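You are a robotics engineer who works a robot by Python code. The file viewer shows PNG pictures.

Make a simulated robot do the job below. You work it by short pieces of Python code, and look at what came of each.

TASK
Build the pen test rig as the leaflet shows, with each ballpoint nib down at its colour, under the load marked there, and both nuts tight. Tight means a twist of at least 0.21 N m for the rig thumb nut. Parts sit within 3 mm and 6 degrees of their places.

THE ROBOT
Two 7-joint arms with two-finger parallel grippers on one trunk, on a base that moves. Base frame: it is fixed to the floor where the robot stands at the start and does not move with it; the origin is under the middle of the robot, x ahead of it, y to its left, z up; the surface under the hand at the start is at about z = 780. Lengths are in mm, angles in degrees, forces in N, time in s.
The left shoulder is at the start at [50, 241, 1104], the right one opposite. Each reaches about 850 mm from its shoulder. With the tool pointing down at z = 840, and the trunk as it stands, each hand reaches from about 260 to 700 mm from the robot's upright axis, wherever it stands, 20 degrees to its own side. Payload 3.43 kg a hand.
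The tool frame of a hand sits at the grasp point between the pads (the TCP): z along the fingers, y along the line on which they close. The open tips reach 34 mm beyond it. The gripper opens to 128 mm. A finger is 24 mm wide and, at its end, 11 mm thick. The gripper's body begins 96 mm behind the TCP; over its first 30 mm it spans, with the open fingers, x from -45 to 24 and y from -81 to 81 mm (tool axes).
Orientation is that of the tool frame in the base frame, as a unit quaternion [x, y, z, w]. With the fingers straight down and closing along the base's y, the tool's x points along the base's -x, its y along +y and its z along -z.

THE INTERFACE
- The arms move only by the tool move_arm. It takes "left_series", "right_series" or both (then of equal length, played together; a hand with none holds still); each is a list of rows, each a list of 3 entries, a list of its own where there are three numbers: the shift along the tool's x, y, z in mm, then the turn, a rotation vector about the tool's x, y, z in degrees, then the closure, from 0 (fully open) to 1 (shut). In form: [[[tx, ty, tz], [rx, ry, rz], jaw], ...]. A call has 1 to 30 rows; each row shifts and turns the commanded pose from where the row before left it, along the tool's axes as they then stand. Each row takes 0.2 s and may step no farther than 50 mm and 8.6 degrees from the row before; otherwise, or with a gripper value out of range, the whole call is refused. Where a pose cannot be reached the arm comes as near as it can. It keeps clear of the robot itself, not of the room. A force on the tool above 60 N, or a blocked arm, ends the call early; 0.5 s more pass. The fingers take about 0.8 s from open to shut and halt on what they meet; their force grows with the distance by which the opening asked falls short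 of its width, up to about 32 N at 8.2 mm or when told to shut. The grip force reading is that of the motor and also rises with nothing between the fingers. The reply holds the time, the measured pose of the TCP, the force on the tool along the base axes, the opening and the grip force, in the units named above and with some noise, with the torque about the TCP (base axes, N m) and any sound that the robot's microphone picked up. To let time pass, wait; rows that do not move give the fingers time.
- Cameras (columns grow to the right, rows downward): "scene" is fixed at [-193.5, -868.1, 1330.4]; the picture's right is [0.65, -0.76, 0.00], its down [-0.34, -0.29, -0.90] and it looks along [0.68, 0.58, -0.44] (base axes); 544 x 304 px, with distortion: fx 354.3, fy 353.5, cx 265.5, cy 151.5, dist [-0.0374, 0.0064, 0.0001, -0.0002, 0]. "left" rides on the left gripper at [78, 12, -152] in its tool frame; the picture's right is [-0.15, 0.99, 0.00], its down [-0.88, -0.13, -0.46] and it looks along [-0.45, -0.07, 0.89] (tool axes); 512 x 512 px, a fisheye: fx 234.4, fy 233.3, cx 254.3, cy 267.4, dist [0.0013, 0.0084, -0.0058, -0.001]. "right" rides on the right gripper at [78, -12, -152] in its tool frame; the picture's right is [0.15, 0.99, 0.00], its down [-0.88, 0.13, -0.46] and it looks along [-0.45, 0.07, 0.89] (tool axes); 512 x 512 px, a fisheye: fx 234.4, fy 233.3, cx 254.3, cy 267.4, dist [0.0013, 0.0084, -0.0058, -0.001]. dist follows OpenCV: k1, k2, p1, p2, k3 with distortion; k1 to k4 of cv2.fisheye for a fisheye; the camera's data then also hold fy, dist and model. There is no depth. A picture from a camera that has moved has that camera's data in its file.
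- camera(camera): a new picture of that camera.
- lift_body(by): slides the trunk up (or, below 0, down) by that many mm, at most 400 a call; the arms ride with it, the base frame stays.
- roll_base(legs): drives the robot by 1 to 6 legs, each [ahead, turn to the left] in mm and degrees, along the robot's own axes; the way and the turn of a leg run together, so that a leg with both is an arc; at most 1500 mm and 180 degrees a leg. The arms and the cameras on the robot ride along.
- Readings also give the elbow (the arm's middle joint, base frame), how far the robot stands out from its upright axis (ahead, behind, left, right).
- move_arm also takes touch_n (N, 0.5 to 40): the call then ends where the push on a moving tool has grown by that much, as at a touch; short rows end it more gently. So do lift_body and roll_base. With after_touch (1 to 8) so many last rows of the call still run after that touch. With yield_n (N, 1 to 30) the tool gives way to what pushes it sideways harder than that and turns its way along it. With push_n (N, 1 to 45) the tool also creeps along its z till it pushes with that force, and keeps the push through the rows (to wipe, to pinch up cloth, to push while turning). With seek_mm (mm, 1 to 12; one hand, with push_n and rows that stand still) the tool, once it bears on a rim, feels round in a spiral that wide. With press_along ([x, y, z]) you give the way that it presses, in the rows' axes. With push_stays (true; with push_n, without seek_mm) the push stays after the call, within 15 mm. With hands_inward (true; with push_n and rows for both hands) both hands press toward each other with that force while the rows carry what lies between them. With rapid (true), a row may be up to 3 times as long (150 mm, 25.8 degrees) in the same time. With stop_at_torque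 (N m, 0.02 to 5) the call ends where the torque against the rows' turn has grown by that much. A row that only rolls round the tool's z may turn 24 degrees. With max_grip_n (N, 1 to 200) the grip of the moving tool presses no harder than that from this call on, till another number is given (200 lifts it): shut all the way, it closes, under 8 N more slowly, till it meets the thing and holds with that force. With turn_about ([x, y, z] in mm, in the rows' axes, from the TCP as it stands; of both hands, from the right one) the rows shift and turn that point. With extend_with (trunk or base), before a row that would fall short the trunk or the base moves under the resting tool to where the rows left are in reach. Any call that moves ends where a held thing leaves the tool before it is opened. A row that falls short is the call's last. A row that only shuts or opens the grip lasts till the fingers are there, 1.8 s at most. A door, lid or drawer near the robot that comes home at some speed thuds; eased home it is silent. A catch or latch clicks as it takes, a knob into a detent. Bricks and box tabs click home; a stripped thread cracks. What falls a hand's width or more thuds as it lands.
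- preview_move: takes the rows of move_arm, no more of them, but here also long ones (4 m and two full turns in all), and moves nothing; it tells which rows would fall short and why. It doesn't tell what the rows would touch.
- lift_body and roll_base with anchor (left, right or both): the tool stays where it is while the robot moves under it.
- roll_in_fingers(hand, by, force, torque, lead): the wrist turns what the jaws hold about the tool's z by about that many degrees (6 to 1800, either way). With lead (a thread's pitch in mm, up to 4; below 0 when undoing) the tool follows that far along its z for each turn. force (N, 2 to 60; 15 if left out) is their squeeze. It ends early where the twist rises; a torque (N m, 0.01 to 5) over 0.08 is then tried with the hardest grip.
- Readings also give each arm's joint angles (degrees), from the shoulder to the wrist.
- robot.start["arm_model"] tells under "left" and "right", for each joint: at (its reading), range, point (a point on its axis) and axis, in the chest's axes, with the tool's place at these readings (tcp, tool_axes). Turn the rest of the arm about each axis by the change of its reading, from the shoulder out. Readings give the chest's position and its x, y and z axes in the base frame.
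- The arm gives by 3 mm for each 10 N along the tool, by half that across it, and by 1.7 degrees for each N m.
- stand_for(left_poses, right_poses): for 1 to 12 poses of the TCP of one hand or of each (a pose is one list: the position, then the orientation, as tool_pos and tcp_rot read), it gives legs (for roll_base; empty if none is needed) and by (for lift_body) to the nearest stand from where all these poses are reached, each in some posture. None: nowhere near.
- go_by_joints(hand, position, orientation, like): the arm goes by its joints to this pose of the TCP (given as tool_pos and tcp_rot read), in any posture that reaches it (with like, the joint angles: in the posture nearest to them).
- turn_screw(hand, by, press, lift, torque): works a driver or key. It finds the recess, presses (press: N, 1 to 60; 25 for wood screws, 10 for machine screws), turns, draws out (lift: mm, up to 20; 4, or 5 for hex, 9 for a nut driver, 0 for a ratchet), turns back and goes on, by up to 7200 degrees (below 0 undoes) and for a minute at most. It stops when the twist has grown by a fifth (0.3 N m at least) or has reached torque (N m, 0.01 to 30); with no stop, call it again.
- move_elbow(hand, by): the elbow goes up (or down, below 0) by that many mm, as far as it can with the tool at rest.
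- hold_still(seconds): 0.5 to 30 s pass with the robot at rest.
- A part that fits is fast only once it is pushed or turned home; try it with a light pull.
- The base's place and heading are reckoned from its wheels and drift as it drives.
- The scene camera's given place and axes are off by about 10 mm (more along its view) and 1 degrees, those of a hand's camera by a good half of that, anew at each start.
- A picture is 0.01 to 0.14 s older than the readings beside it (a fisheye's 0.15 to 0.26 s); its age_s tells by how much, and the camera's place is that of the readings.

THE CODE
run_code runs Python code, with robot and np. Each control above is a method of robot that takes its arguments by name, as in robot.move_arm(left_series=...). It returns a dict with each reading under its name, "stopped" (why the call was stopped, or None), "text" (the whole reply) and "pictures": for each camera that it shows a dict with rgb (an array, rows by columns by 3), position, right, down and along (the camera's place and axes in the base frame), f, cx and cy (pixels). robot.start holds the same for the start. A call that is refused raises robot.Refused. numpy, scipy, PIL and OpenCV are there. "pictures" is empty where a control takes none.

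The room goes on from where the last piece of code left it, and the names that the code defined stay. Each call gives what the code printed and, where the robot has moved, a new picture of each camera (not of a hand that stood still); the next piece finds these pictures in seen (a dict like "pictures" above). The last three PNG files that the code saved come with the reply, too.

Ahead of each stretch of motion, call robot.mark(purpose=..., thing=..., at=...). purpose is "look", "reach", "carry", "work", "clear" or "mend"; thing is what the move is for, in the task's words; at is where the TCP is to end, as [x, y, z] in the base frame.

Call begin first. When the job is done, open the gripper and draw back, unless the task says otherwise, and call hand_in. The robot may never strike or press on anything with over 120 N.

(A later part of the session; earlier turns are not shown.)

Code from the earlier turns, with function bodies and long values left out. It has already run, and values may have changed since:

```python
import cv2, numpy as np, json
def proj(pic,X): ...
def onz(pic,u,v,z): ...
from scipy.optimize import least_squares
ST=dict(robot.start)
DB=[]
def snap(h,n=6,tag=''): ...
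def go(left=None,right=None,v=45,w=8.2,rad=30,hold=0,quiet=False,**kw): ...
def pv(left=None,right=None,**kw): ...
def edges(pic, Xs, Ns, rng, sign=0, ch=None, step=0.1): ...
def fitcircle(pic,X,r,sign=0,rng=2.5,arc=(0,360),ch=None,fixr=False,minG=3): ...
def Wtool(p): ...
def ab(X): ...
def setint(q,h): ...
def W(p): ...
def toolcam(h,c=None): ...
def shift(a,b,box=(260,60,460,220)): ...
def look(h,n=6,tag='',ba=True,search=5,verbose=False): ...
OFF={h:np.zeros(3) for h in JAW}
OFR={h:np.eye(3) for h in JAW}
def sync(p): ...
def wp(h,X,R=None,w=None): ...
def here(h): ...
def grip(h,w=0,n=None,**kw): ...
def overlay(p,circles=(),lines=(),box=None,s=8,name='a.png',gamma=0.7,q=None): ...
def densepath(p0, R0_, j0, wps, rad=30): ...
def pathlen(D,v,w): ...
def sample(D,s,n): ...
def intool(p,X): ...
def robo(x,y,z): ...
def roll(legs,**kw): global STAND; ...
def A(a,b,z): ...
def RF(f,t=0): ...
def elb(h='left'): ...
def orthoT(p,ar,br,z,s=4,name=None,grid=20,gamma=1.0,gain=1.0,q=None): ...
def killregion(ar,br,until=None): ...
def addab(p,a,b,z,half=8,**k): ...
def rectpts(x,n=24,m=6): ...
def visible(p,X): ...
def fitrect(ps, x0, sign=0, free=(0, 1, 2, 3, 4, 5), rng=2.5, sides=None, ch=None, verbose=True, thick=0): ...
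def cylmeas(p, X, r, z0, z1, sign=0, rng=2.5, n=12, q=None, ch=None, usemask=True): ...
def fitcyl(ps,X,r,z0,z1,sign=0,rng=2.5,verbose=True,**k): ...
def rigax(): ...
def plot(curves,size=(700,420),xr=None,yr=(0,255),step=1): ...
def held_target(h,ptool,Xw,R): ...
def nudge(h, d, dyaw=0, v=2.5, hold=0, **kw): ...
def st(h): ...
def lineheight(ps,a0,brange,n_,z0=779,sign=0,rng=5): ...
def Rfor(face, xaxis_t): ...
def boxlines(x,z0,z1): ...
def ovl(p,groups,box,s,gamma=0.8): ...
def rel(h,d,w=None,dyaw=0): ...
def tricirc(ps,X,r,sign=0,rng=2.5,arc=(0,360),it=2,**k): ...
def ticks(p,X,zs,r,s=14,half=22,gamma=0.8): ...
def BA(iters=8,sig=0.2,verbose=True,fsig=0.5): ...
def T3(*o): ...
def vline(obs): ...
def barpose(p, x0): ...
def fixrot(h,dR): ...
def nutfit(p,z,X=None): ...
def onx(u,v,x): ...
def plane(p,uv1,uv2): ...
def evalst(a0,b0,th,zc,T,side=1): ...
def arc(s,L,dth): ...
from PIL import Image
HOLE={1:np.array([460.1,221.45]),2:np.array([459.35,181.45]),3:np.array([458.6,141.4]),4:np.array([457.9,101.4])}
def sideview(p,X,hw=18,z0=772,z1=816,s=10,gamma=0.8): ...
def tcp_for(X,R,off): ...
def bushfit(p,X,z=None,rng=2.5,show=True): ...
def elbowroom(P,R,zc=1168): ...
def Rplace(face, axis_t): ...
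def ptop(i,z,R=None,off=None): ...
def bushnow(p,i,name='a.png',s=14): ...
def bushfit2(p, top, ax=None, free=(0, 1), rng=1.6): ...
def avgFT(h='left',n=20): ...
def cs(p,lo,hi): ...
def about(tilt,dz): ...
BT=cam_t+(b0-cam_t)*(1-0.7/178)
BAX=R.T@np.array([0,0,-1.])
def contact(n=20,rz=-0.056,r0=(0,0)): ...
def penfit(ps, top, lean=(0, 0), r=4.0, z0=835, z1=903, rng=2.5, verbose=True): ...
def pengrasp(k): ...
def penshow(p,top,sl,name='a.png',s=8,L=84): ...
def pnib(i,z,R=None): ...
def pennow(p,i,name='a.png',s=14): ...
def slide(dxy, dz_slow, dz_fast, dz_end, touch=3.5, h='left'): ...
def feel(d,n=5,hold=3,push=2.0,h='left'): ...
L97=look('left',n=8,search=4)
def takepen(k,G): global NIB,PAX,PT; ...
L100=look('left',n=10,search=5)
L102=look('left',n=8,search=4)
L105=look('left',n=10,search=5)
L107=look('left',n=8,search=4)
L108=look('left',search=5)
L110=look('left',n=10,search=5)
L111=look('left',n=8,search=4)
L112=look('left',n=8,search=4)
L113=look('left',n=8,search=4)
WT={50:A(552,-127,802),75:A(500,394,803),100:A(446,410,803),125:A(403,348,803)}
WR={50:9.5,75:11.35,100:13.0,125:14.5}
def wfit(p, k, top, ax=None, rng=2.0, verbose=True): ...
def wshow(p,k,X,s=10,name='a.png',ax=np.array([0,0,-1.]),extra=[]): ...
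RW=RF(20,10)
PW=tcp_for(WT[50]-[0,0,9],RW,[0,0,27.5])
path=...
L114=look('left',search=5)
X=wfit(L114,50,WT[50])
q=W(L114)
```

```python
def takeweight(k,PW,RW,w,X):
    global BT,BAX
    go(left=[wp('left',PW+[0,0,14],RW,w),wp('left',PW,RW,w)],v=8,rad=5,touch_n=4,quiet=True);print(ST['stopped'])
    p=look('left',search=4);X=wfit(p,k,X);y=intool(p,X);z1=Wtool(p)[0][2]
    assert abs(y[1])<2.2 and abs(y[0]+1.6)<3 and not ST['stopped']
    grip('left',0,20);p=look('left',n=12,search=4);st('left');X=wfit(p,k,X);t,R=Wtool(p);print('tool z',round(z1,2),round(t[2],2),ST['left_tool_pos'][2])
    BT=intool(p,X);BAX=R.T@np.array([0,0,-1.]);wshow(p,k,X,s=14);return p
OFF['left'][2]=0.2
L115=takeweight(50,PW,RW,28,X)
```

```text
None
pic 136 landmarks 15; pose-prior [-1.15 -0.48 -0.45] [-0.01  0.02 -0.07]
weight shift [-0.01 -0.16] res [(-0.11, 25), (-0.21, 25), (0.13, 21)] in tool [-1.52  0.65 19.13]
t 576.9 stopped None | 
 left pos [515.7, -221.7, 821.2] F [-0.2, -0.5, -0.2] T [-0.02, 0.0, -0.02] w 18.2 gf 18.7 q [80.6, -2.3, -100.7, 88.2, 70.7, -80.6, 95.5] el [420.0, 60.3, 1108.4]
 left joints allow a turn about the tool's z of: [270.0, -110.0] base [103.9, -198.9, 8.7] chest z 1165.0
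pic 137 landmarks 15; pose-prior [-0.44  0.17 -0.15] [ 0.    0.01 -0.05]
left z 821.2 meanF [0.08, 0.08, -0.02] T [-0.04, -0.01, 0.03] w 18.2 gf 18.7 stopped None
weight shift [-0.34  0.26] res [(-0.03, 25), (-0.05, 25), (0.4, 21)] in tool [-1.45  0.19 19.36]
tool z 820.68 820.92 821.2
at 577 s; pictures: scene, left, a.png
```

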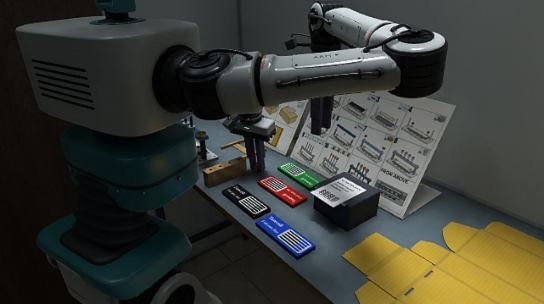

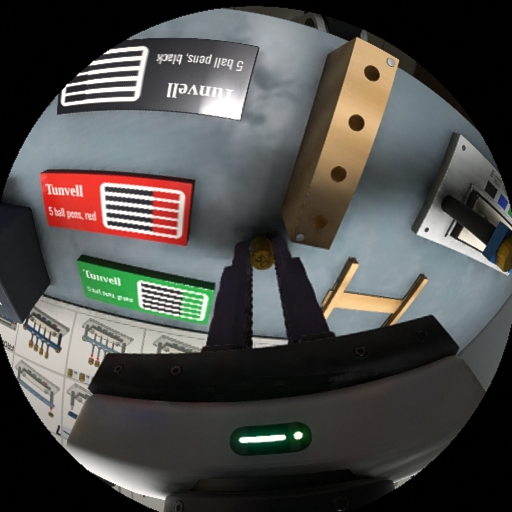

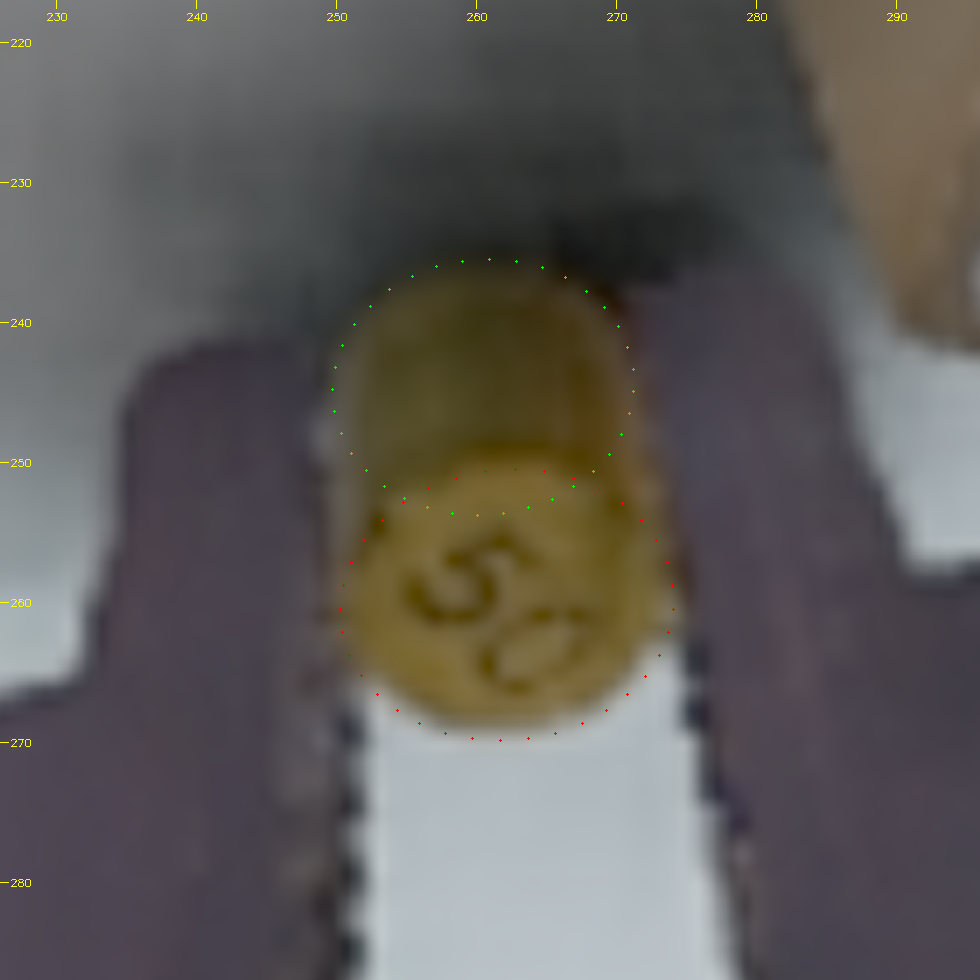

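```python
ZP=937.5
PTOP={1:HOLE[1]+[-0.9,0.9],2:HOLE[2]+[-1.0,-0.4],3:HOLE[3]+[-1.1,0.5],4:HOLE[4]+[0.5,-0.8]}
BT[1]=0.08;RP=Rplace(90,BAX)
def wbot(i,z): return tcp_for(A(*PTOP[i],z),RP,BT+24*BAX)
OFF['left']=np.array([0.3,-0.8,0.]);OFR['left']=np.eye(3)
path=[rel('left',(2,0,75)),wp('left',A(510,120,1015),RF(70,10)),wp('left',wbot(1,ZP+42),RP),wp('left',wbot(1,ZP+24),RP)]
pv(left=path)
robot.mark(purpose='carry',thing='50 g weight',at=list(wp('left',wbot(1,ZP-12))[0]))
go(left=path,v=30,rad=15);elb()
L116=look('left',n=10,search=5);sync(L116);st('left')
def wnow(p,k,i,name='a.png',s=12):
    t,R=Wtool(p);top=t+R@BT;ax=R@BAX;bot=top+24*ax
    print('bottom',ab(bot).round(2),'minus pen top',(ab(bot)[:2]-PTOP[i]).round(2),'lean',np.degrees(ab(ax)[:2]).round(2))
    c=A(*PTOP[i],ZP-0.7)
    overlay(p,circles=[(top,WR[k]),(bot,WR[k]),(c,4),(A(*HOLE[i],882.4),4)],s=s,name=name,gamma=0.6)
wnow(L116,50,1)
def pentop(i,pp,z=None):
    X0=A(*PTOP[i],ZP-0.7)
    for p in pp:
        f=fitcircle(W(p),X0,3.9,0,2.0)
        if f: print(p['id'],(ab(f['X'])[:2]-HOLE[i]).round(2),round(2*f['r'],1),end=' | ')
    print()
for i in (1,2,3,4): print(i,end=': ');pentop(i,[L116])
t,R=Wtool(L116);wfit(L116,50,t+R@BT,R@BAX,rng=1.2);
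```

```text
every row is in reach
left err [ 1.74 -0.48 -0.32] [ 0.2   0.06 -0.23] rows 17
t 581.3 stopped None | 
 left pos [490.7, 134.3, 1004.0] F [-0.4, -0.6, -0.3] T [0.01, -0.01, -0.02] w 18.2 gf 18.6 q [99.7, 52.8, -87.8, 111.2, 91.4, -103.8, 129.0] el [278.2, 311.1, 1194.3]
 left joints allow a turn about the tool's z of: [300.0, -40.0] base [103.9, -199.0, 8.7] chest z 1161.6
elbow ab [ 222.  357. 1194.]
pic 138 landmarks 24; pose-prior [-0.06 -0.54  0.54] [-0.02 -0.01 -0.01]
sync left tool ab [ 460.47  216.97 1004.07] off [ 1.3  -1.57 -0.25] [ 0.17  0.09 -0.24]
left z 1003.9 meanF [-0.14, 0.09, -0.36] T [0.0, 0.01, 0.02] w 18.2 gf 18.4 stopped None
bottom [460.26 221.86 961.27] minus pen top [ 1.06 -0.49] lean [-0.11  0.15]
1: 138 [-0.38  1.27] 8.1 | 
2: 138 [-0.25  0.33] 7.4 | 
3: 138 [-1.32  0.85] 5.6 | 
4: 138 [ 0.33 -1.36] 7.0 | 
weight shift [-0.06  0.13] res [(-0.14, 25), (-0.18, 25), (0.19, 21)] in tool [-1.58  0.15 19.38]
at 582 s; pictures: scene, left, a.png
```

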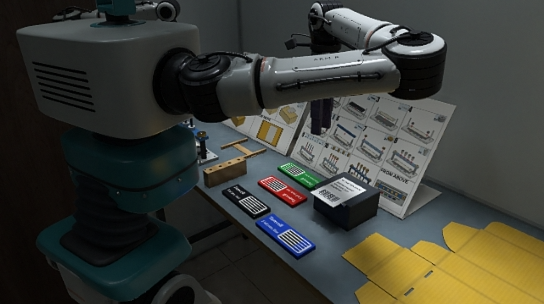

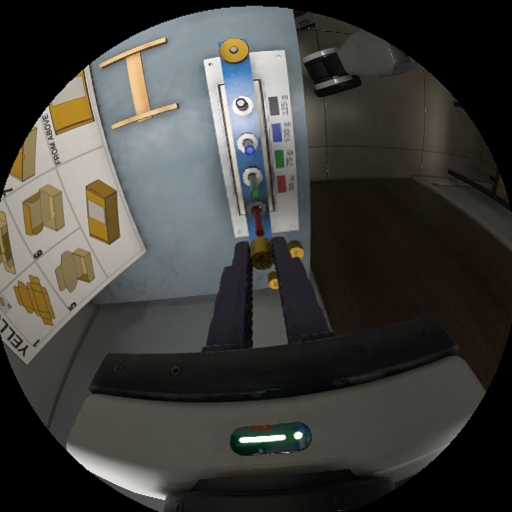

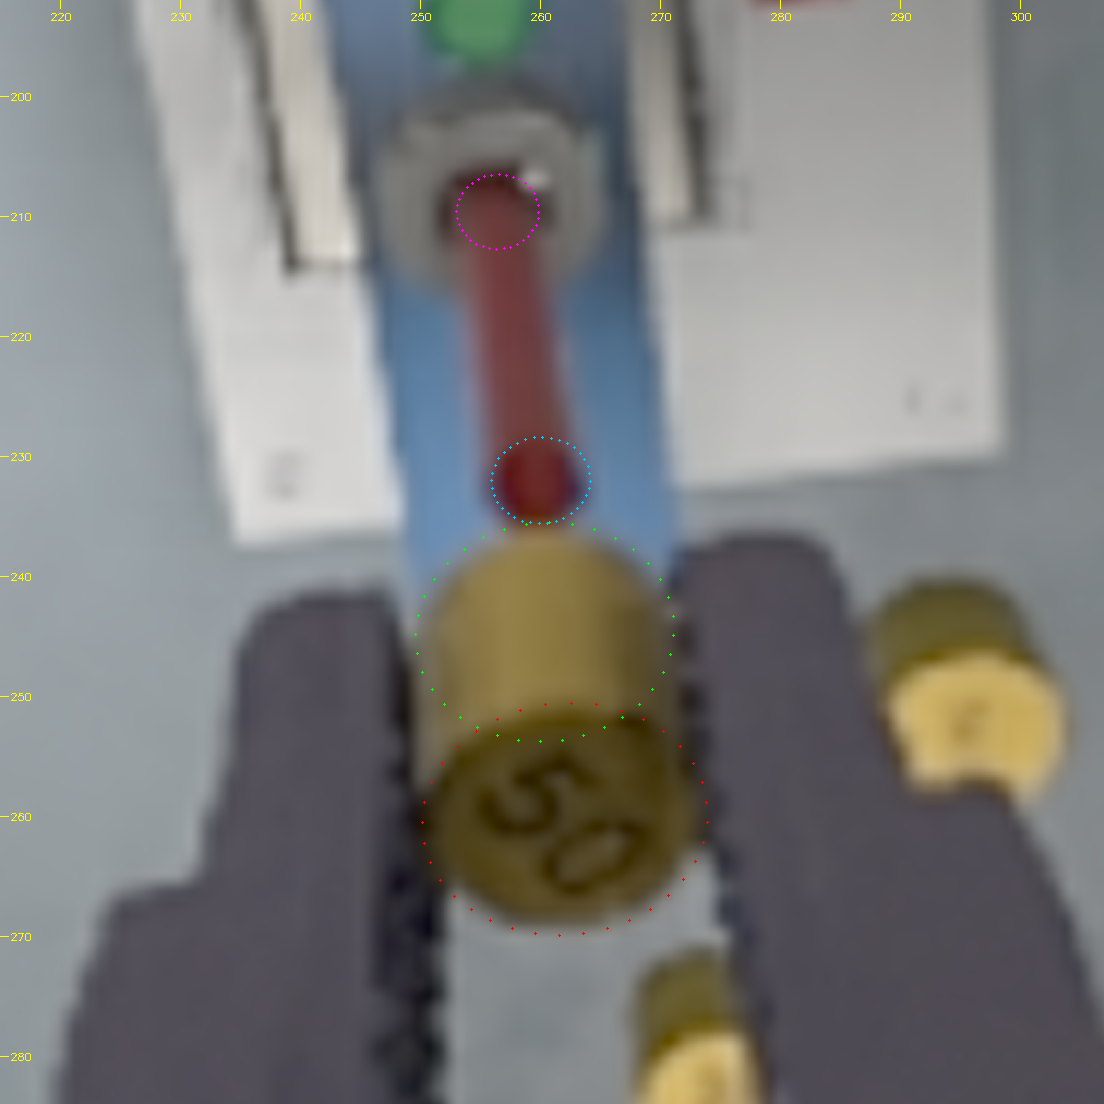

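```python
PTOP={1:HOLE[1]+[-0.4,1.05],2:HOLE[2]+[-0.25,0.1],3:HOLE[3]+[-1.2,0.7],4:HOLE[4]+[0.4,-1.0]}
BT=np.array([-1.52,0.1,19.37])
go(left=[rel('left',(-0.2,0.45,-10)),rel('left',(-0.2,0.45,-22))],v=6,rad=3,touch_n=3,quiet=True);print(ST['stopped'])
L117=look('left',n=10,search=4);sync(L117);st('left');wnow(L117,50,1)
```

```text
None
pic 139 landmarks 27; pose-prior [ 0.12 -0.75 -0.42] [-0.04  0.01 -0.01]
sync left tool ab [458.69 218.23 982.27] off [-0.14 -0.48 -0.05] [ 0.15  0.11 -0.2 ]
left z 982.2 meanF [-0.02, -0.03, -0.13] T [-0.01, -0.01, 0.03] w 18.2 gf 18.3 stopped None
bottom [458.43 223.18 939.47] minus pen top [-1.27  0.68] lean [-0.13  0.13]
at 584 s; pictures: scene, left, a.png
```

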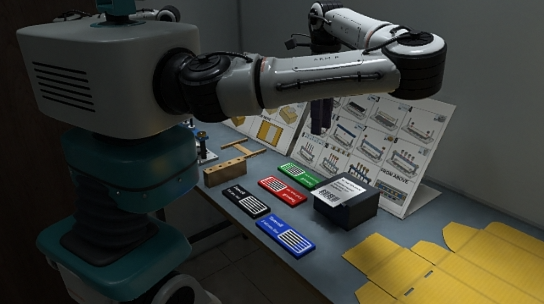

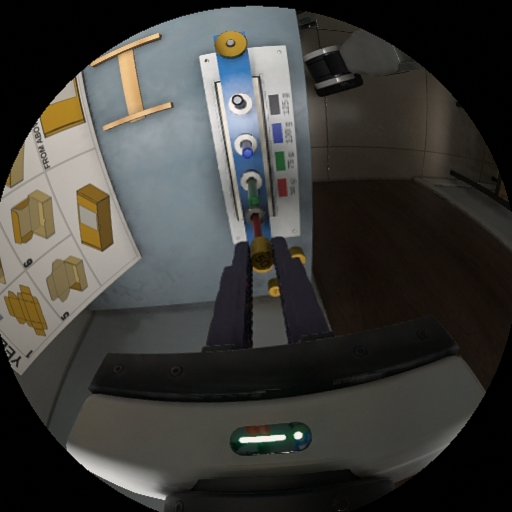

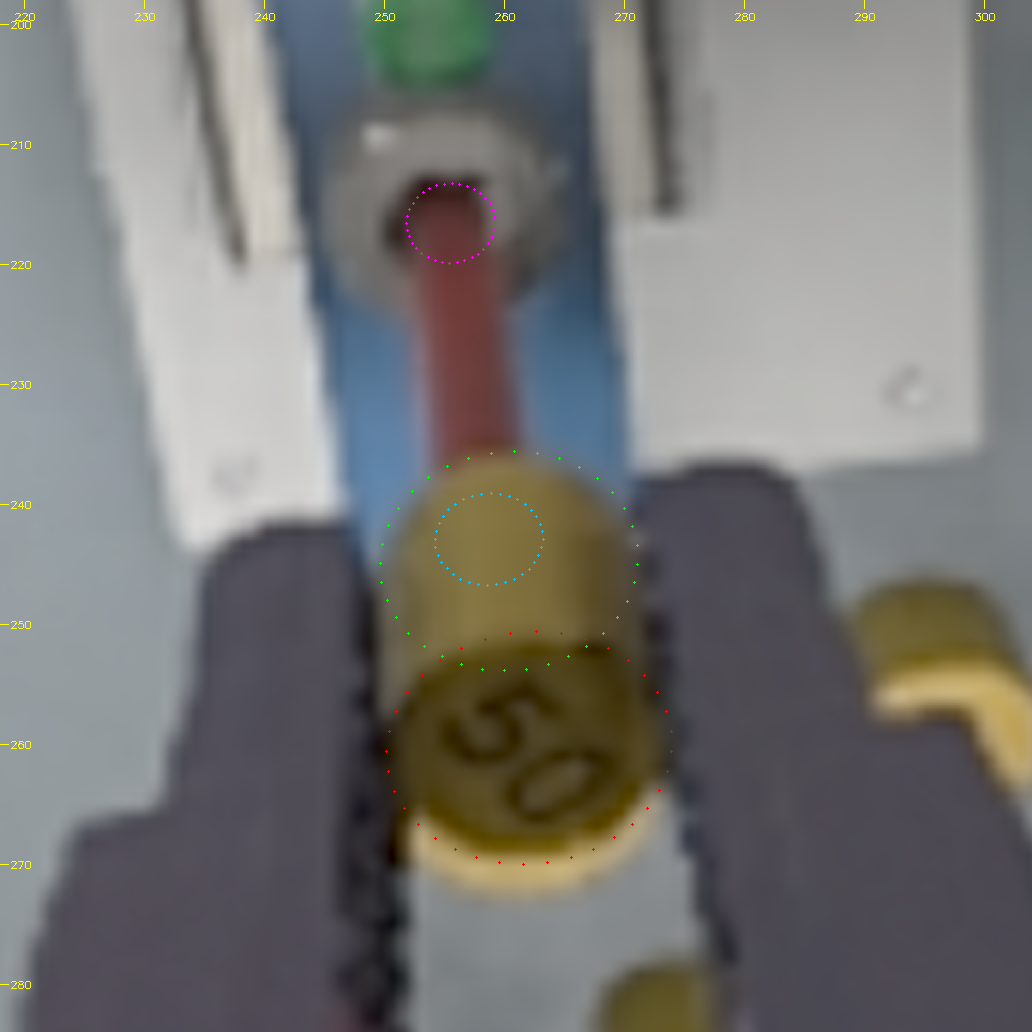

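```python
nudge('left',(1.3,-0.7,-0.8),v=2.5,touch_n=3)
L118=look('left',n=10,search=4);sync(L118);st('left');wnow(L118,50,1)
def woff(p,i):
    t,R=Wtool(p);bot=ab(t+R@(BT+24*BAX));return bot[:2]-PTOP[i],bot[2]
d,zb=woff(L118,1)
if np.linalg.norm(d)<0.8:
    go(left=[rel('left',(-0.5*d[0],-0.5*d[1],-1)),rel('left',(-0.5*d[0],-0.5*d[1],-20))],v=1.6,rad=0.5,touch_n=3,quiet=True);print(ST['stopped'])
    L119=look('left',n=10,search=4);st('left');wnow(L119,50,1)
```

```text
pic 140 landmarks 27; pose-prior [ 0.28 -0.6   0.13] [-0.02 -0.02  0.  ]
sync left tool ab [460.27 217.65 981.01] off [ 0.14 -0.41 -0.51] [ 0.15  0.04 -0.23]
left z 980.8 meanF [0.1, -0.07, -0.28] T [0.01, 0.0, 0.02] w 18.2 gf 18.8 stopped None
bottom [460.06 222.6  938.21] minus pen top [0.36 0.1 ] lean [-0.06  0.14]
stopped in row 13 (left hand): the force on the tool changed by as much as was asked; the commanded pose now lies on the row's line, as far along as the tool got
pic 141 landmarks 26; pose-prior [-0.31 -0.77  0.96] [-0.03 -0.   -0.02]
left z 965.7 meanF [-0.27, -0.14, 0.89] T [-0.02, -0.02, 0.0] w 18.2 gf 18.5 stopped None
bottom [461.05 222.61 923.76] minus pen top [1.35 0.11] lean [-0.13  0.13]
at 589 s; pictures: scene, left, a.png
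```

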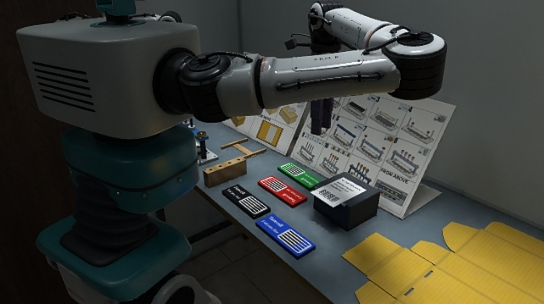

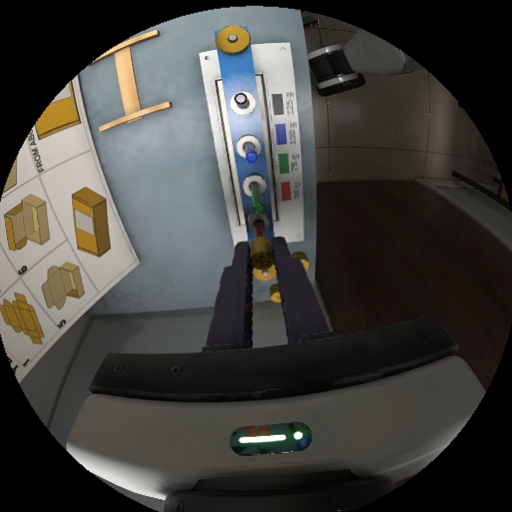

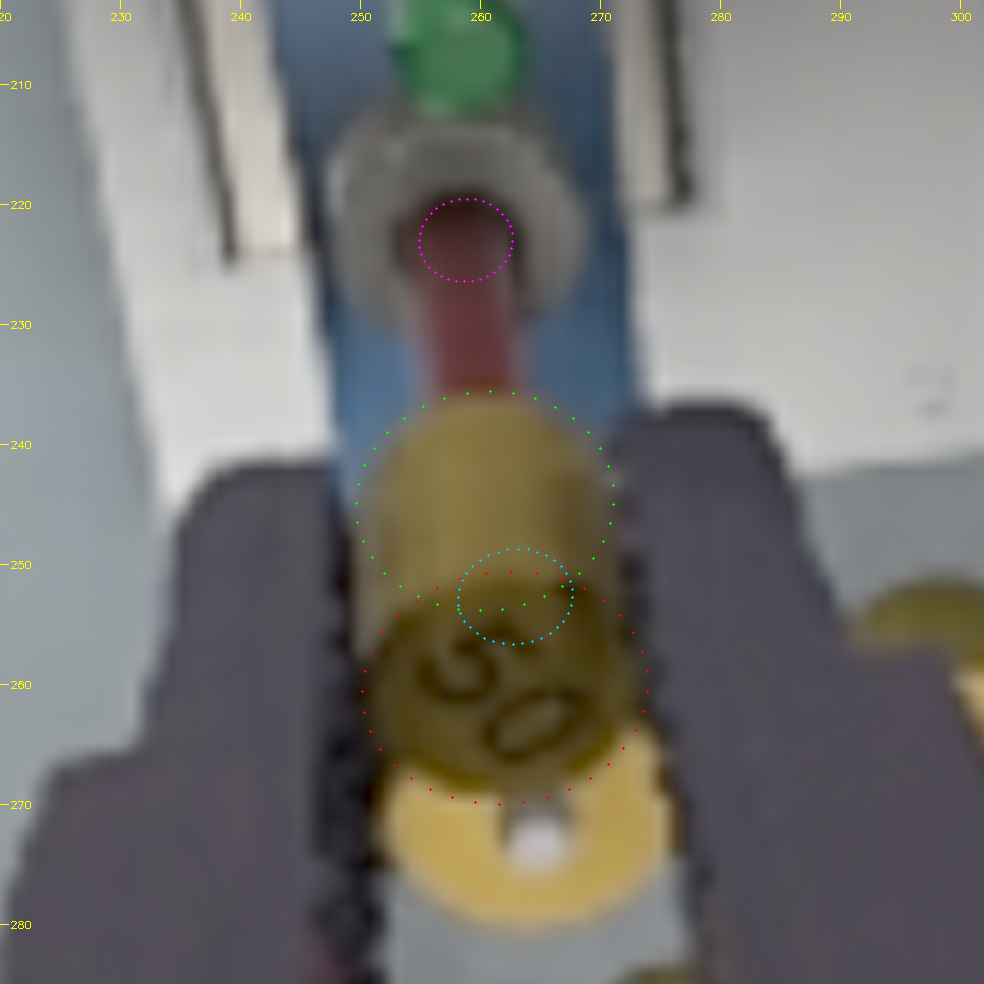

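```python
robot.mark(purpose='clear',thing='50 g weight',at=list(rel('left',(0,0,35))[0]))
grip('left',31)
L120=look('left',n=8,search=4);X=wfit(L120,50,A(*PTOP[1],947.6));print((ab(X)[:2]-HOLE[1]).round(2));wshow(L120,50,X,name='b.png')
RW=RF(90,10);PW=tcp_for(WT[75]-[0,0,9],RW,[0,0,27.5]);print(ab(PW))
OFF['left']=np.array([0.,-1.2,0.]);OFR['left']=np.eye(3)
path=[rel('left',(0,0,38),31),wp('left',A(490,350,985),RW,35),wp('left',PW+A(0,-4,80),RW,35),wp('left',PW+[0,0,26],RW,35)]
pv(left=path)
robot.mark(purpose='reach',thing='75 g weight',at=list(wp('left',PW)[0]))
go(left=path,v=28,rad=15);elb()
L121=look('left',search=5);sync(L121);X=wfit(L121,75,WT[75]);wshow(L121,75,X)
```

```text
t 589.4 stopped None | 
 left pos [491.5, 134.7, 965.7] F [-0.5, -1.1, 0.5] T [-0.01, 0.0, 0.0] w 31.3 gf 0.0 q [95.3, 53.4, -89.4, 112.3, 87.2, -100.0, 129.5] el [280.5, 310.8, 1181.7]
 left joints allow a turn about the tool's z of: [300.0, -40.0] base [103.9, -198.9, 8.7] chest z 1161.7
pic 142 landmarks 26; pose-prior [-0.29 -0.76  1.  ] [-0.02  0.   -0.02]
weight shift [1.39 0.37] res [(-0.03, 25), (-0.08, 25), (-0.14, 21)] in tool [-1.83  0.13 19.63]
[0.99 1.42]
[501.36382112 390.02199644 820.18221321]
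every row is in reach
left err [-1.12  2.31 -1.68] [-0.08 -0.16  0.37] rows 13
t 592.9 stopped None | 
 left pos [558.5, 300.5, 844.5] F [0.4, 0.7, 0.6] T [0.01, -0.01, -0.03] w 35.2 gf 0.1 q [82.5, 56.8, -94.3, 80.9, 77.5, -80.1, 98.2] el [262.8, 322.6, 1136.2]
 left joints allow a turn about the tool's z of: [270.0, -70.0] base [103.9, -198.9, 8.7] chest z 1161.2
elbow ab [ 204.  365. 1136.]
pic 143 landmarks 0; pose-prior [-0. -0.  0.] [ 0.  0. -0.]
sync left tool ab [499.01 392.25 846.13] off [-1.94  1.39 -0.05] [-0.06 -0.24  0.29]
weight shift [-0.29  0.38] res [(-0.04, 25), (0.04, 25), (-0.28, 21)] in tool [ 4.76 -1.89 43.88]
at 593 s; pictures: scene, left, b.png, a.png
```

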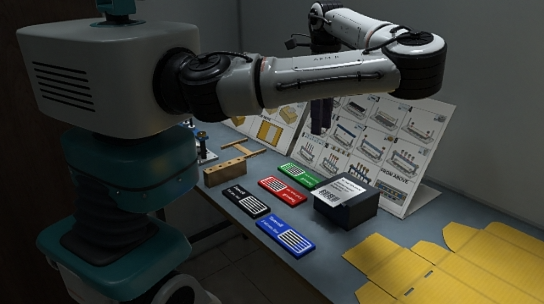

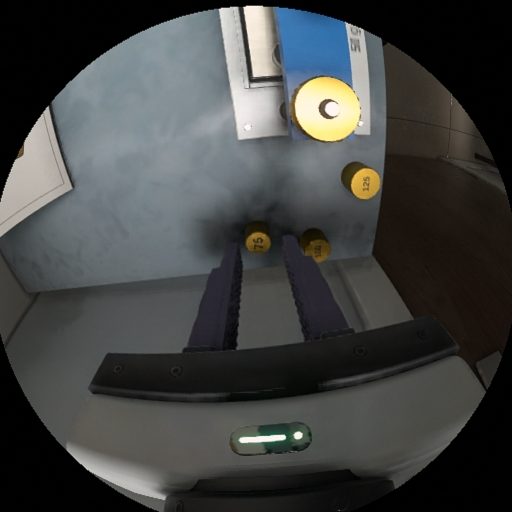

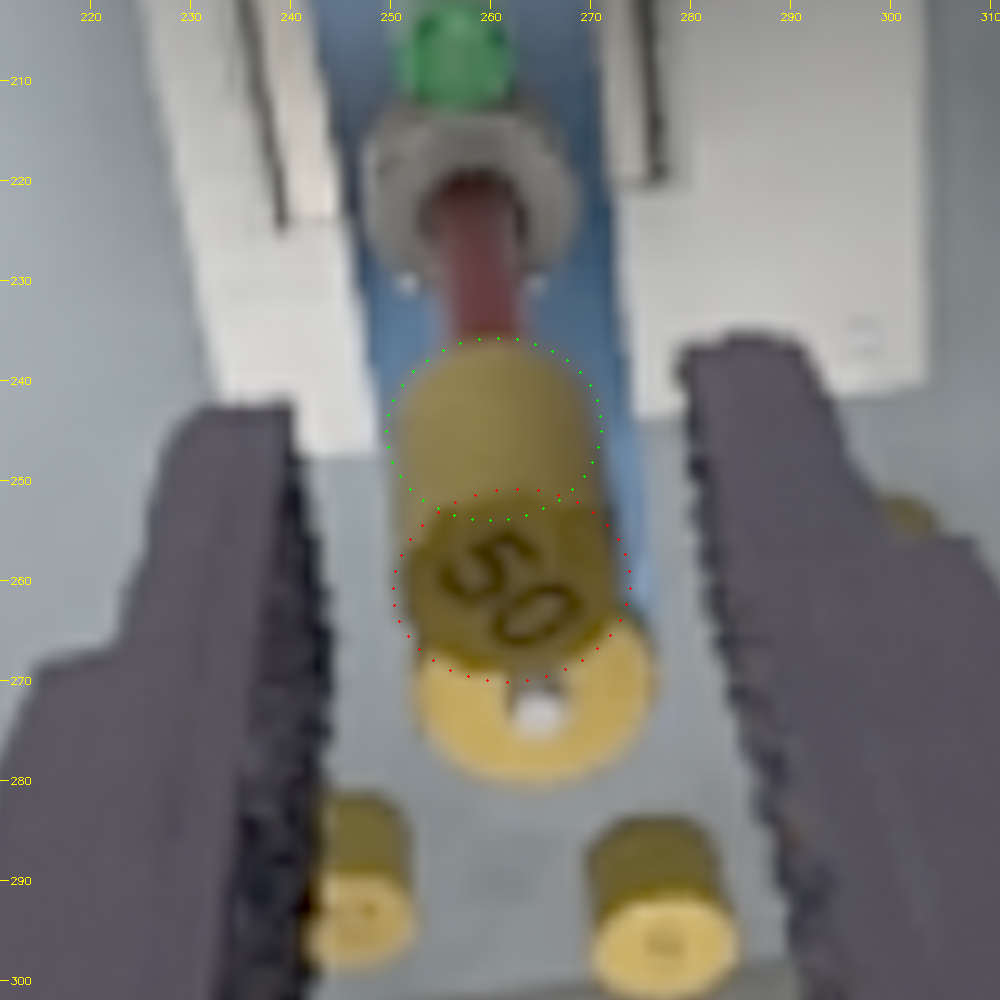

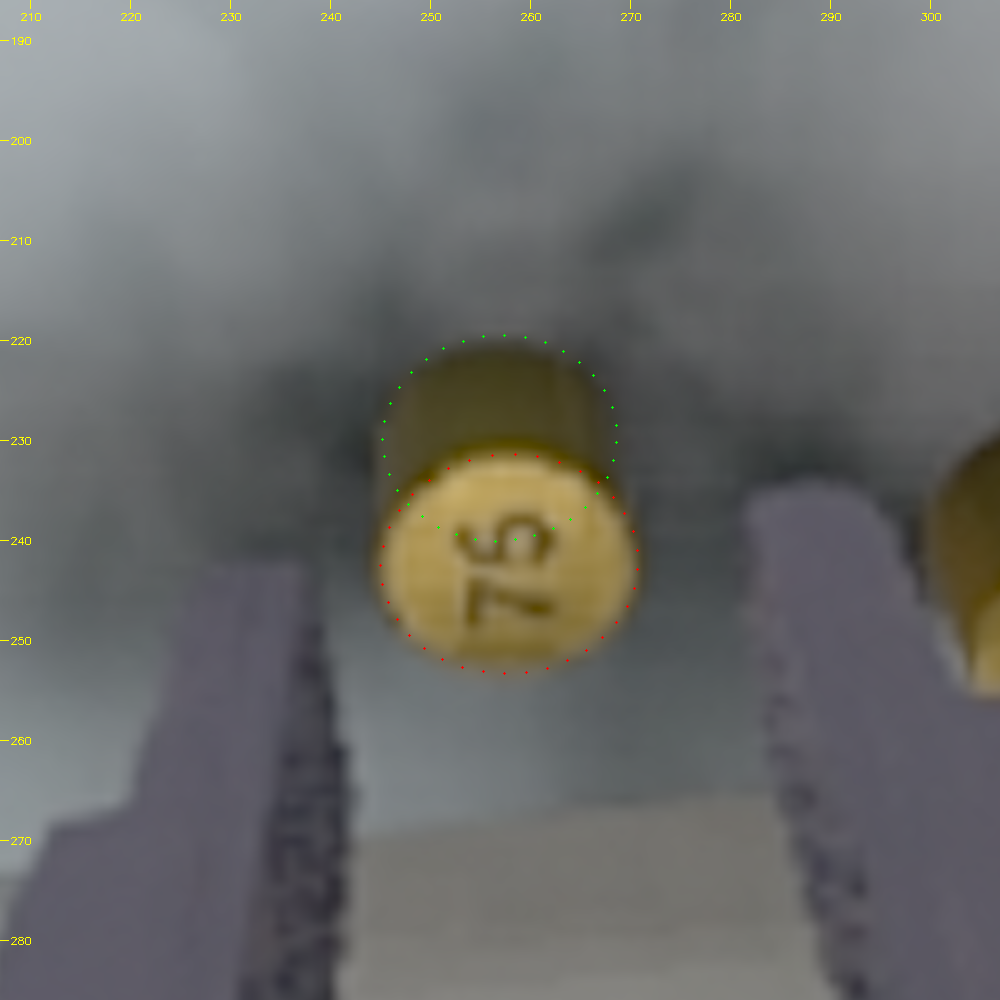

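```python
def relocal(p,ks,verbose=True):
    # shift of the camera from things of known place: the left nut and the weights still on the bench
    for it in range(2):
        q=W(p);obs=[]
        for k in ks:
            X=wfit(p,k,WT[k],rng=2.0,verbose=False);obs.append((WT[k],proj(q,X)))
        Xn=A(461.65,286.95,880.2)
        if visible(p,Xn[None]).all():
            f=fitcircle(q,Xn,14.8,-1,2.0,ch=(0.8,0.3,-0.9))
            if f: obs.append((Xn,f['uv']));dn=2*f['r']
        def fn(d):
            q2=dict(q);q2['position']=q['position']+d;return np.r_[np.concatenate([proj(q2,X)-uv for X,uv in obs])/0.3,d/1.0]
        s=least_squares(fn,np.zeros(3),loss='soft_l1');p['pose']=(p['pose'][0]+s.x,p['pose'][1])
        if verbose: print('shift',ab(s.x).round(2),'res px',(s.fun[:-3]*0.3).round(1))
relocal(L121,(75,125));sync(L121)
OFF['left']=OFF['left']*[0.5,0.5,0.5]+[0,-0.6,0]
go(left=[wp('left',PW+[0,0,14],RW,33),wp('left',PW,RW,33)],v=8,rad=5,touch_n=4,quiet=True);print(ST['stopped'])
L122=look('left',search=4);relocal(L122,(75,125));X=wfit(L122,75,WT[75]);y=intool(L122,X);print(ab(Wtool(L122)[0]),ST['left_tool_pos'])
assert abs(y[1])<2.2 and abs(y[0]+1.6)<3 and not ST['stopped']
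grip('left',0,20);L123=look('left',n=12,search=4);st('left');relocal(L123,(125,));X=wfit(L123,75,X);t,R=Wtool(L123);print(ab(t))
BT=intool(L123,X);BAX=R.T@np.array([0,0,-1.]);wshow(L123,75,X,s=14)
```

```text
shift [ 0.32 -0.71  0.2 ] res px [ 0.1  0.2 -0.1 -0.1  0.  -0.1]
shift [ 0.02 -0.01  0.06] res px [ 0.1  0.2 -0.1 -0.1  0.  -0. ]
sync left tool ab [499.35 391.53 846.4 ] off [-1.73  0.63  0.22] [-0.06 -0.24  0.29]
None
pic 144 landmarks 0; pose-prior [ 0.  0. -0.] [ 0. -0.  0.]
shift [ 0.28 -1.18 -0.13] res px [ 0.7  0.2 -0.2  0.1 -0.  -0.1]
shift [ 0.   -0.01  0.01] res px [ 0.7  0.2 -0.2  0.1 -0.  -0.1]
weight shift [ 0.52 -0.24] res [(0.07, 25), (-0.03, 25), (0.12, 21)] in tool [-2.99 -1.15 18.92]
[500.73936264 388.48054455 820.26285567] [558.8, 296.7, 820.1]
t 596.5 stopped None | 
 left pos [558.9, 296.7, 820.3] F [-0.8, 0.3, -0.4] T [-0.02, 0.01, 0.04] w 22.4 gf 18.3 q [79.7, 55.5, -94.5, 79.1, 76.9, -77.4, 97.8] el [266.7, 313.6, 1126.1]
 left joints allow a turn about the tool's z of: [270.0, -70.0] base [103.9, -198.9, 8.7] chest z 1161.2
pic 145 landmarks 0; pose-prior [0. 0. 0.] [ 0.  0. -0.]
left z 820.3 meanF [-0.22, 0.15, 0.09] T [0.0, -0.02, -0.04] w 22.4 gf 18.1 stopped None
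shift [ 0.33 -1.23 -0.04] res px [-0.2  0.   0.1 -0.1]
shift [ 0.02 -0.01  0.04] res px [-0.2  0.   0.1 -0. ]
weight shift [-1.3   0.29] res [(0.04, 25), (0.09, 25), (-0.25, 21)] in tool [-3.19  0.32 19.29]
[500.90037881 388.4916077  820.58582918]
at 597 s; pictures: scene, left, a.png
```

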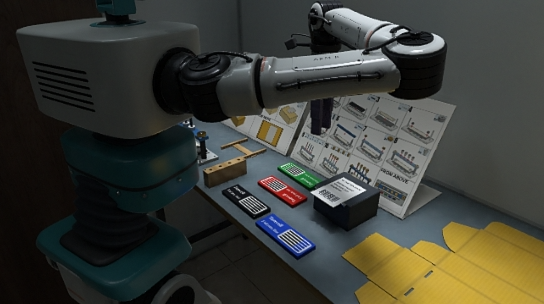

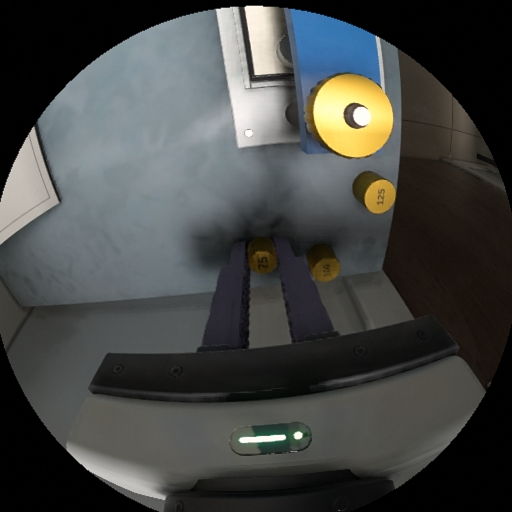

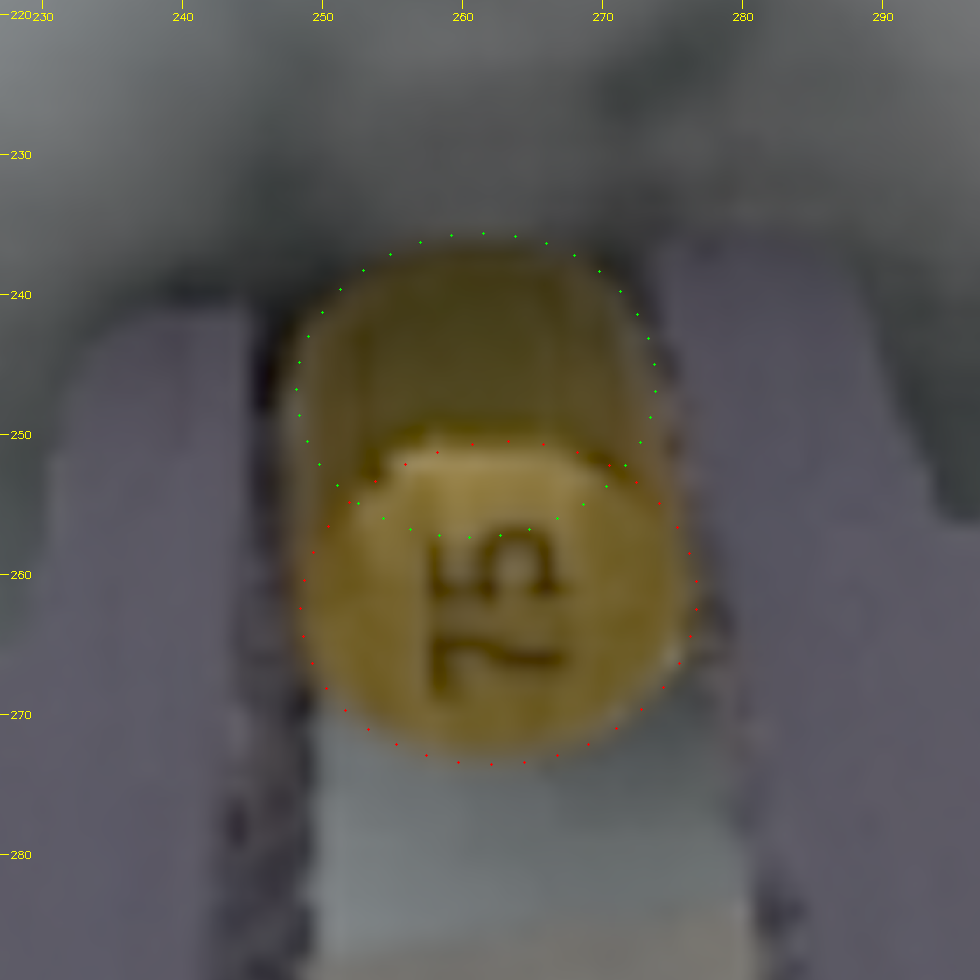

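```python
for i in (2,3,4): print(i,end=': ');pentop(i,[L116,L117,L118,L119,L120])
BT[1]=0.15;RP=Rplace(90,BAX)
OFF['left']=np.array([0.5,-0.9,0.]);OFR['left']=np.eye(3)
PTOP[2]=HOLE[2]+[-0.25,0.1]
path=[rel('left',(0,-3,110)),wp('left',A(480,300,1012),RP),wp('left',wbot(2,ZP+30)+A(0,6,0),RP),wp('left',wbot(2,ZP+18),RP),wp('left',wbot(2,ZP+4),RP)]
robot.mark(purpose='carry',thing='75 g weight',at=list(wp('left',wbot(2,ZP-14))[0]))
go(left=path,v=24,rad=12);elb()
L124=look('left',n=10,search=5);sync(L124);st('left');wnow(L124,75,2)
t,R=Wtool(L124);wfit(L124,75,t+R@BT,R@BAX,rng=1.2);
```

```text
2: 138 [-0.25  0.34] 7.4 | 139 [-1.17 -0.41] 8.0 | 140 [-0.57  0.92] 7.4 | 141 [-0.85  0.09] 7.3 | 142 [-0.34  0.56] 7.9 | 
3: 138 [-1.32  0.86] 5.6 | 139 [-0.87  0.23] 7.0 | 140 [-0.95  0.64] 6.7 | 141 [-0.78  1.65] 7.2 | 142 [1.02 1.45] 7.2 | 
4: 138 [ 0.34 -1.35] 7.0 | 139 [ 0.48 -1.21] 7.0 | 140 [ 0.2  -1.22] 7.0 | 141 [ 0.33 -1.26] 6.9 | 142 [-1.14 -1.03] 7.0 | 
left err [-3.23 -1.49  0.61] [-0.2   0.17  0.17] rows 17
t 600.8 stopped None | 
 left pos [478.3, 91.7, 984.6] F [0.3, -0.4, -0.7] T [-0.02, 0.0, -0.02] w 22.4 gf 18.3 q [96.8, 48.9, -87.5, 115.3, 91.1, -102.0, 137.6] el [296.8, 296.9, 1186.0]
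 left joints allow a turn about the tool's z of: [310.0, -30.0] base [103.9, -198.9, 8.7] chest z 1162.3
elbow ab [ 242.  346. 1186.]
pic 146 landmarks 23; pose-prior [ 0.26 -0.56 -0.45] [-0.03  0.01 -0.  ]
sync left tool ab [456.51 174.48 985.27] off [-2.35 -1.13  1.28] [-0.24  0.12  0.18]
left z 984.7 meanF [-0.15, -0.38, -0.31] T [-0.01, -0.04, 0.0] w 22.4 gf 18.9 stopped None
bottom [456.26 180.64 942.76] minus pen top [-2.84 -0.91] lean [-0.08 -0.26]
weight shift [0.13 0.11] res [(0.02, 24), (0.07, 25), (-0.15, 21)] in tool [-3.3   0.02 19.3 ]
at 601 s; pictures: scene, left, a.png
```

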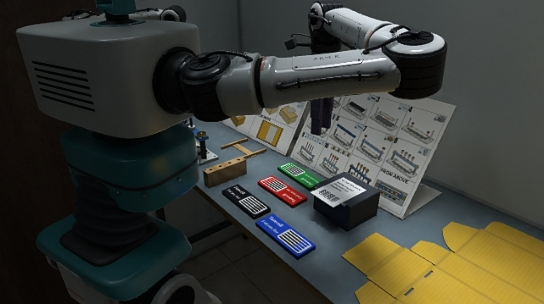

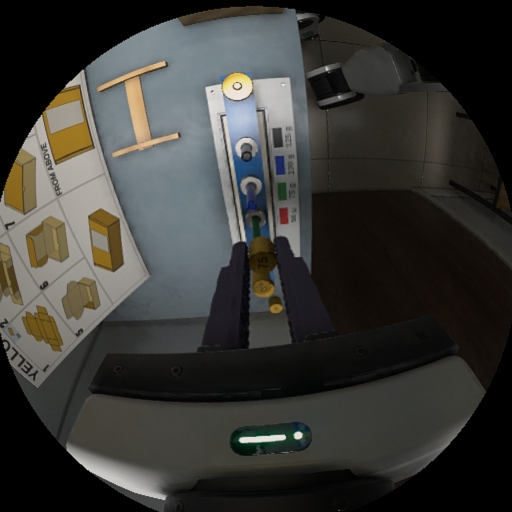

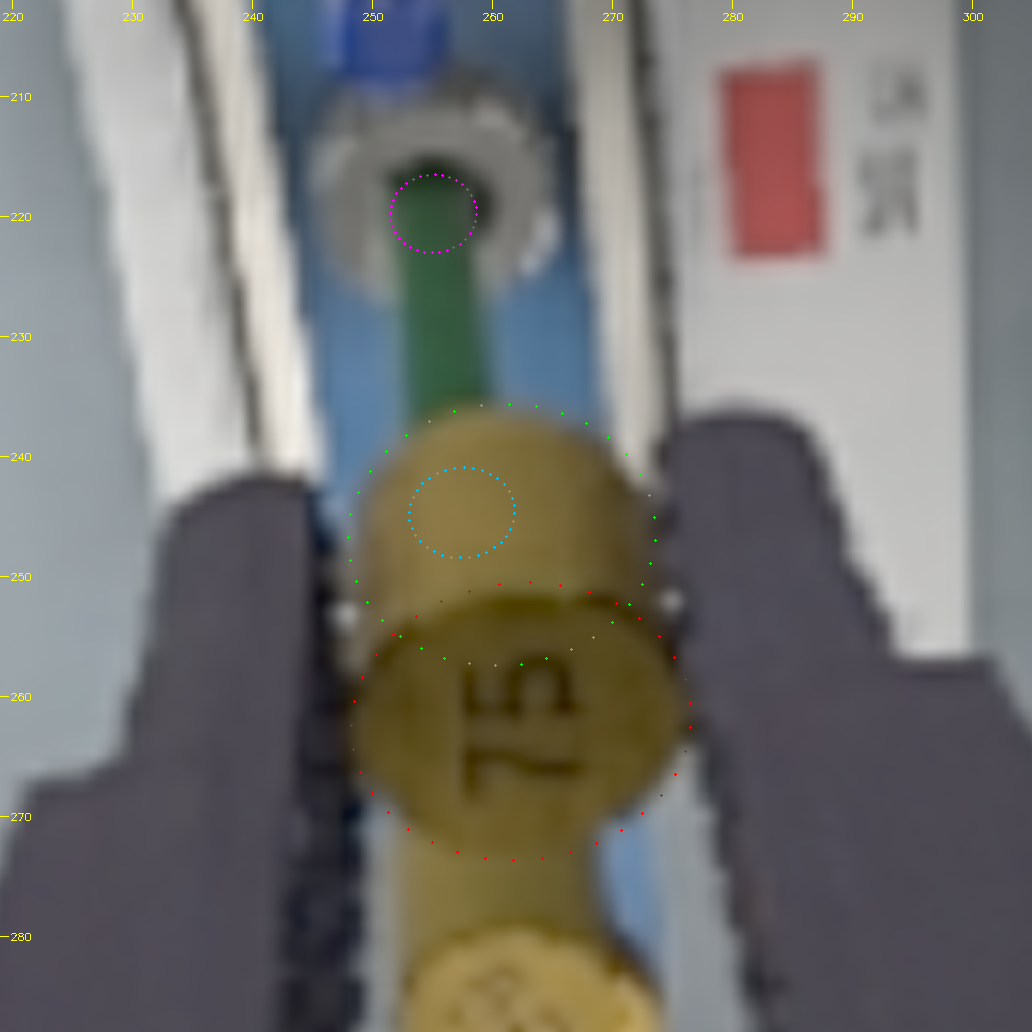

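```python
def shaft(p,i,z0=890,z1=916):
    q=W(p);X=A(*HOLE[i],0);zs,nn,o,r,_=cylmeas(p,X,4,z0,z1,0,2.6,n=14,usemask=False)
    m=abs(r-4)<0.5
    if m.sum()<4: return None
    c=np.median(o[m]);zm=np.median(zs[m]);return ab(np.r_[nn[:2]*c*(ZP-805)/(zm-805),0])[:2].round(2),int(m.sum())
for k in range(4):
    p=snap('left',4);p['pose']=L124['pose'];DB.pop()
    print(shaft(p,2),end=' ');pentop(3,[p]);pentop(4,[p])
    robot.hold_still(seconds=0.5)
Image.fromarray(np.hstack([orthoT(p,(445,472),(88,195),ZP-0.7,s=7,grid=10,gamma=0.7).transpose(1,0,2) for p in (L116,L117,L118,L119,L120,L124)])).save('a.png')
```

```text
(array([-0.13,  0.01]), 8) 147 [-0.02  0.81] 7.8 | 
147 [-1.  -0.4] 8.5 | 
(array([-0.22,  0.01]), 6) 147 [-0.1   0.85] 7.6 | 
147 [-1.02 -0.55] 8.5 | 
(array([-0.24,  0.02]), 7) 147 [-0.1   0.82] 7.6 | 
147 [-1.05 -0.53] 8.5 | 
(array([-0.2 ,  0.01]), 7) 147 [0.83 1.18] 6.8 | 
147 [-1.03 -0.51] 8.5 |
at 603 s; pictures: scene, a.png
```

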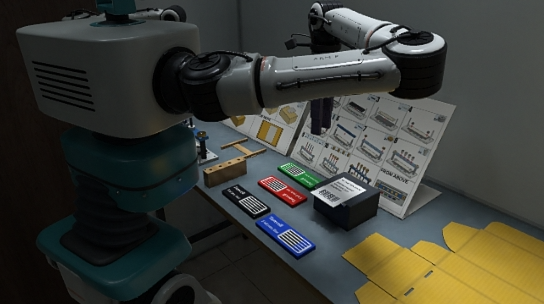

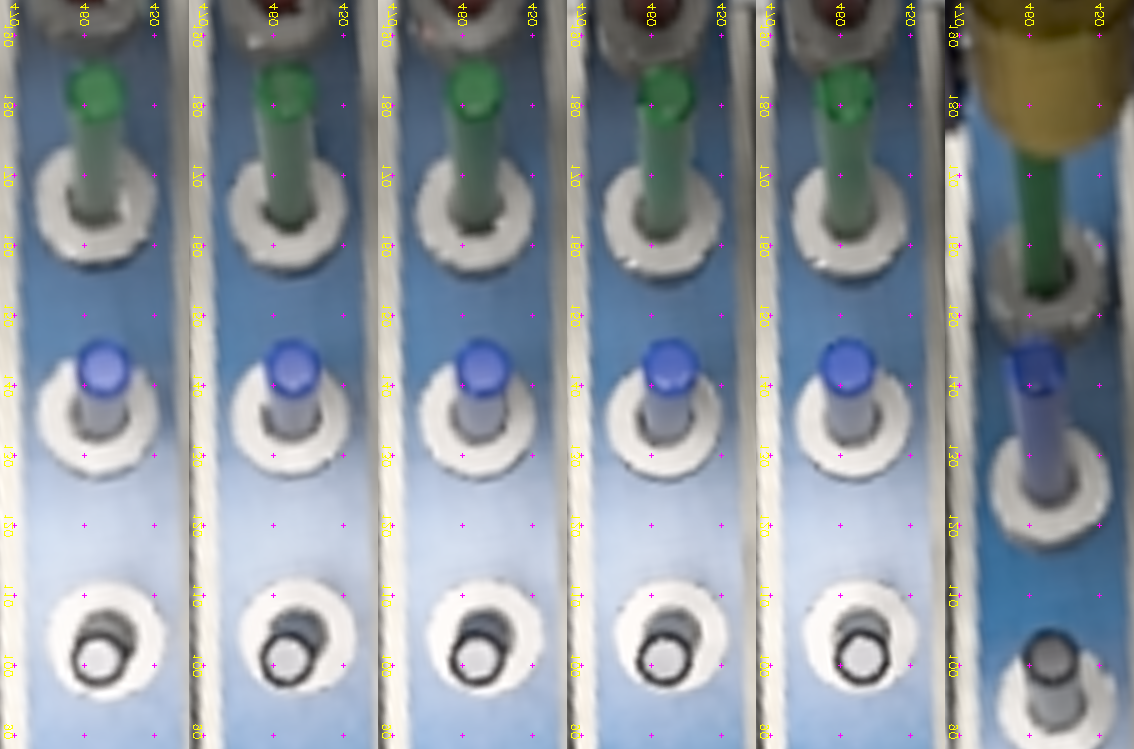

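```python
PTOP[2]=HOLE[2]+[-0.1,0.2];BT=np.array([-3.25,0.08,19.28])
nudge('left',(1.4,0.3,-3.4),v=2.5,touch_n=3)
L125=look('left',n=10,search=4);sync(L125);st('left');wnow(L125,75,2);print(shaft(L125,2))
d,zb=woff(L125,2)
if np.linalg.norm(d)<0.8:
    go(left=[rel('left',(-0.5*d[0],-0.5*d[1],-1)),rel('left',(-0.5*d[0],-0.5*d[1],922.3-zb))],v=1.6,rad=0.5,touch_n=3,quiet=True);print(ST['stopped'])
    L126=look('left',n=10,search=4);st('left');wnow(L126,75,2)
```

```text
pic 147 landmarks 23; pose-prior [ 0.17 -1.03  0.2 ] [-0.04  0.    0.02]
sync left tool ab [457.8  176.   982.19] off [-2.27  0.11  1.61] [-0.26  0.14  0.14]
left z 982.0 meanF [0.01, -0.07, -0.74] T [-0.02, -0.01, -0.02] w 22.4 gf 18.4 stopped None
bottom [457.61 182.21 939.69] minus pen top [-1.64  0.56] lean [-0.09 -0.28]
(array([-0.29,  0.01]), 11)
at 605 s; pictures: scene, left, a.png
```

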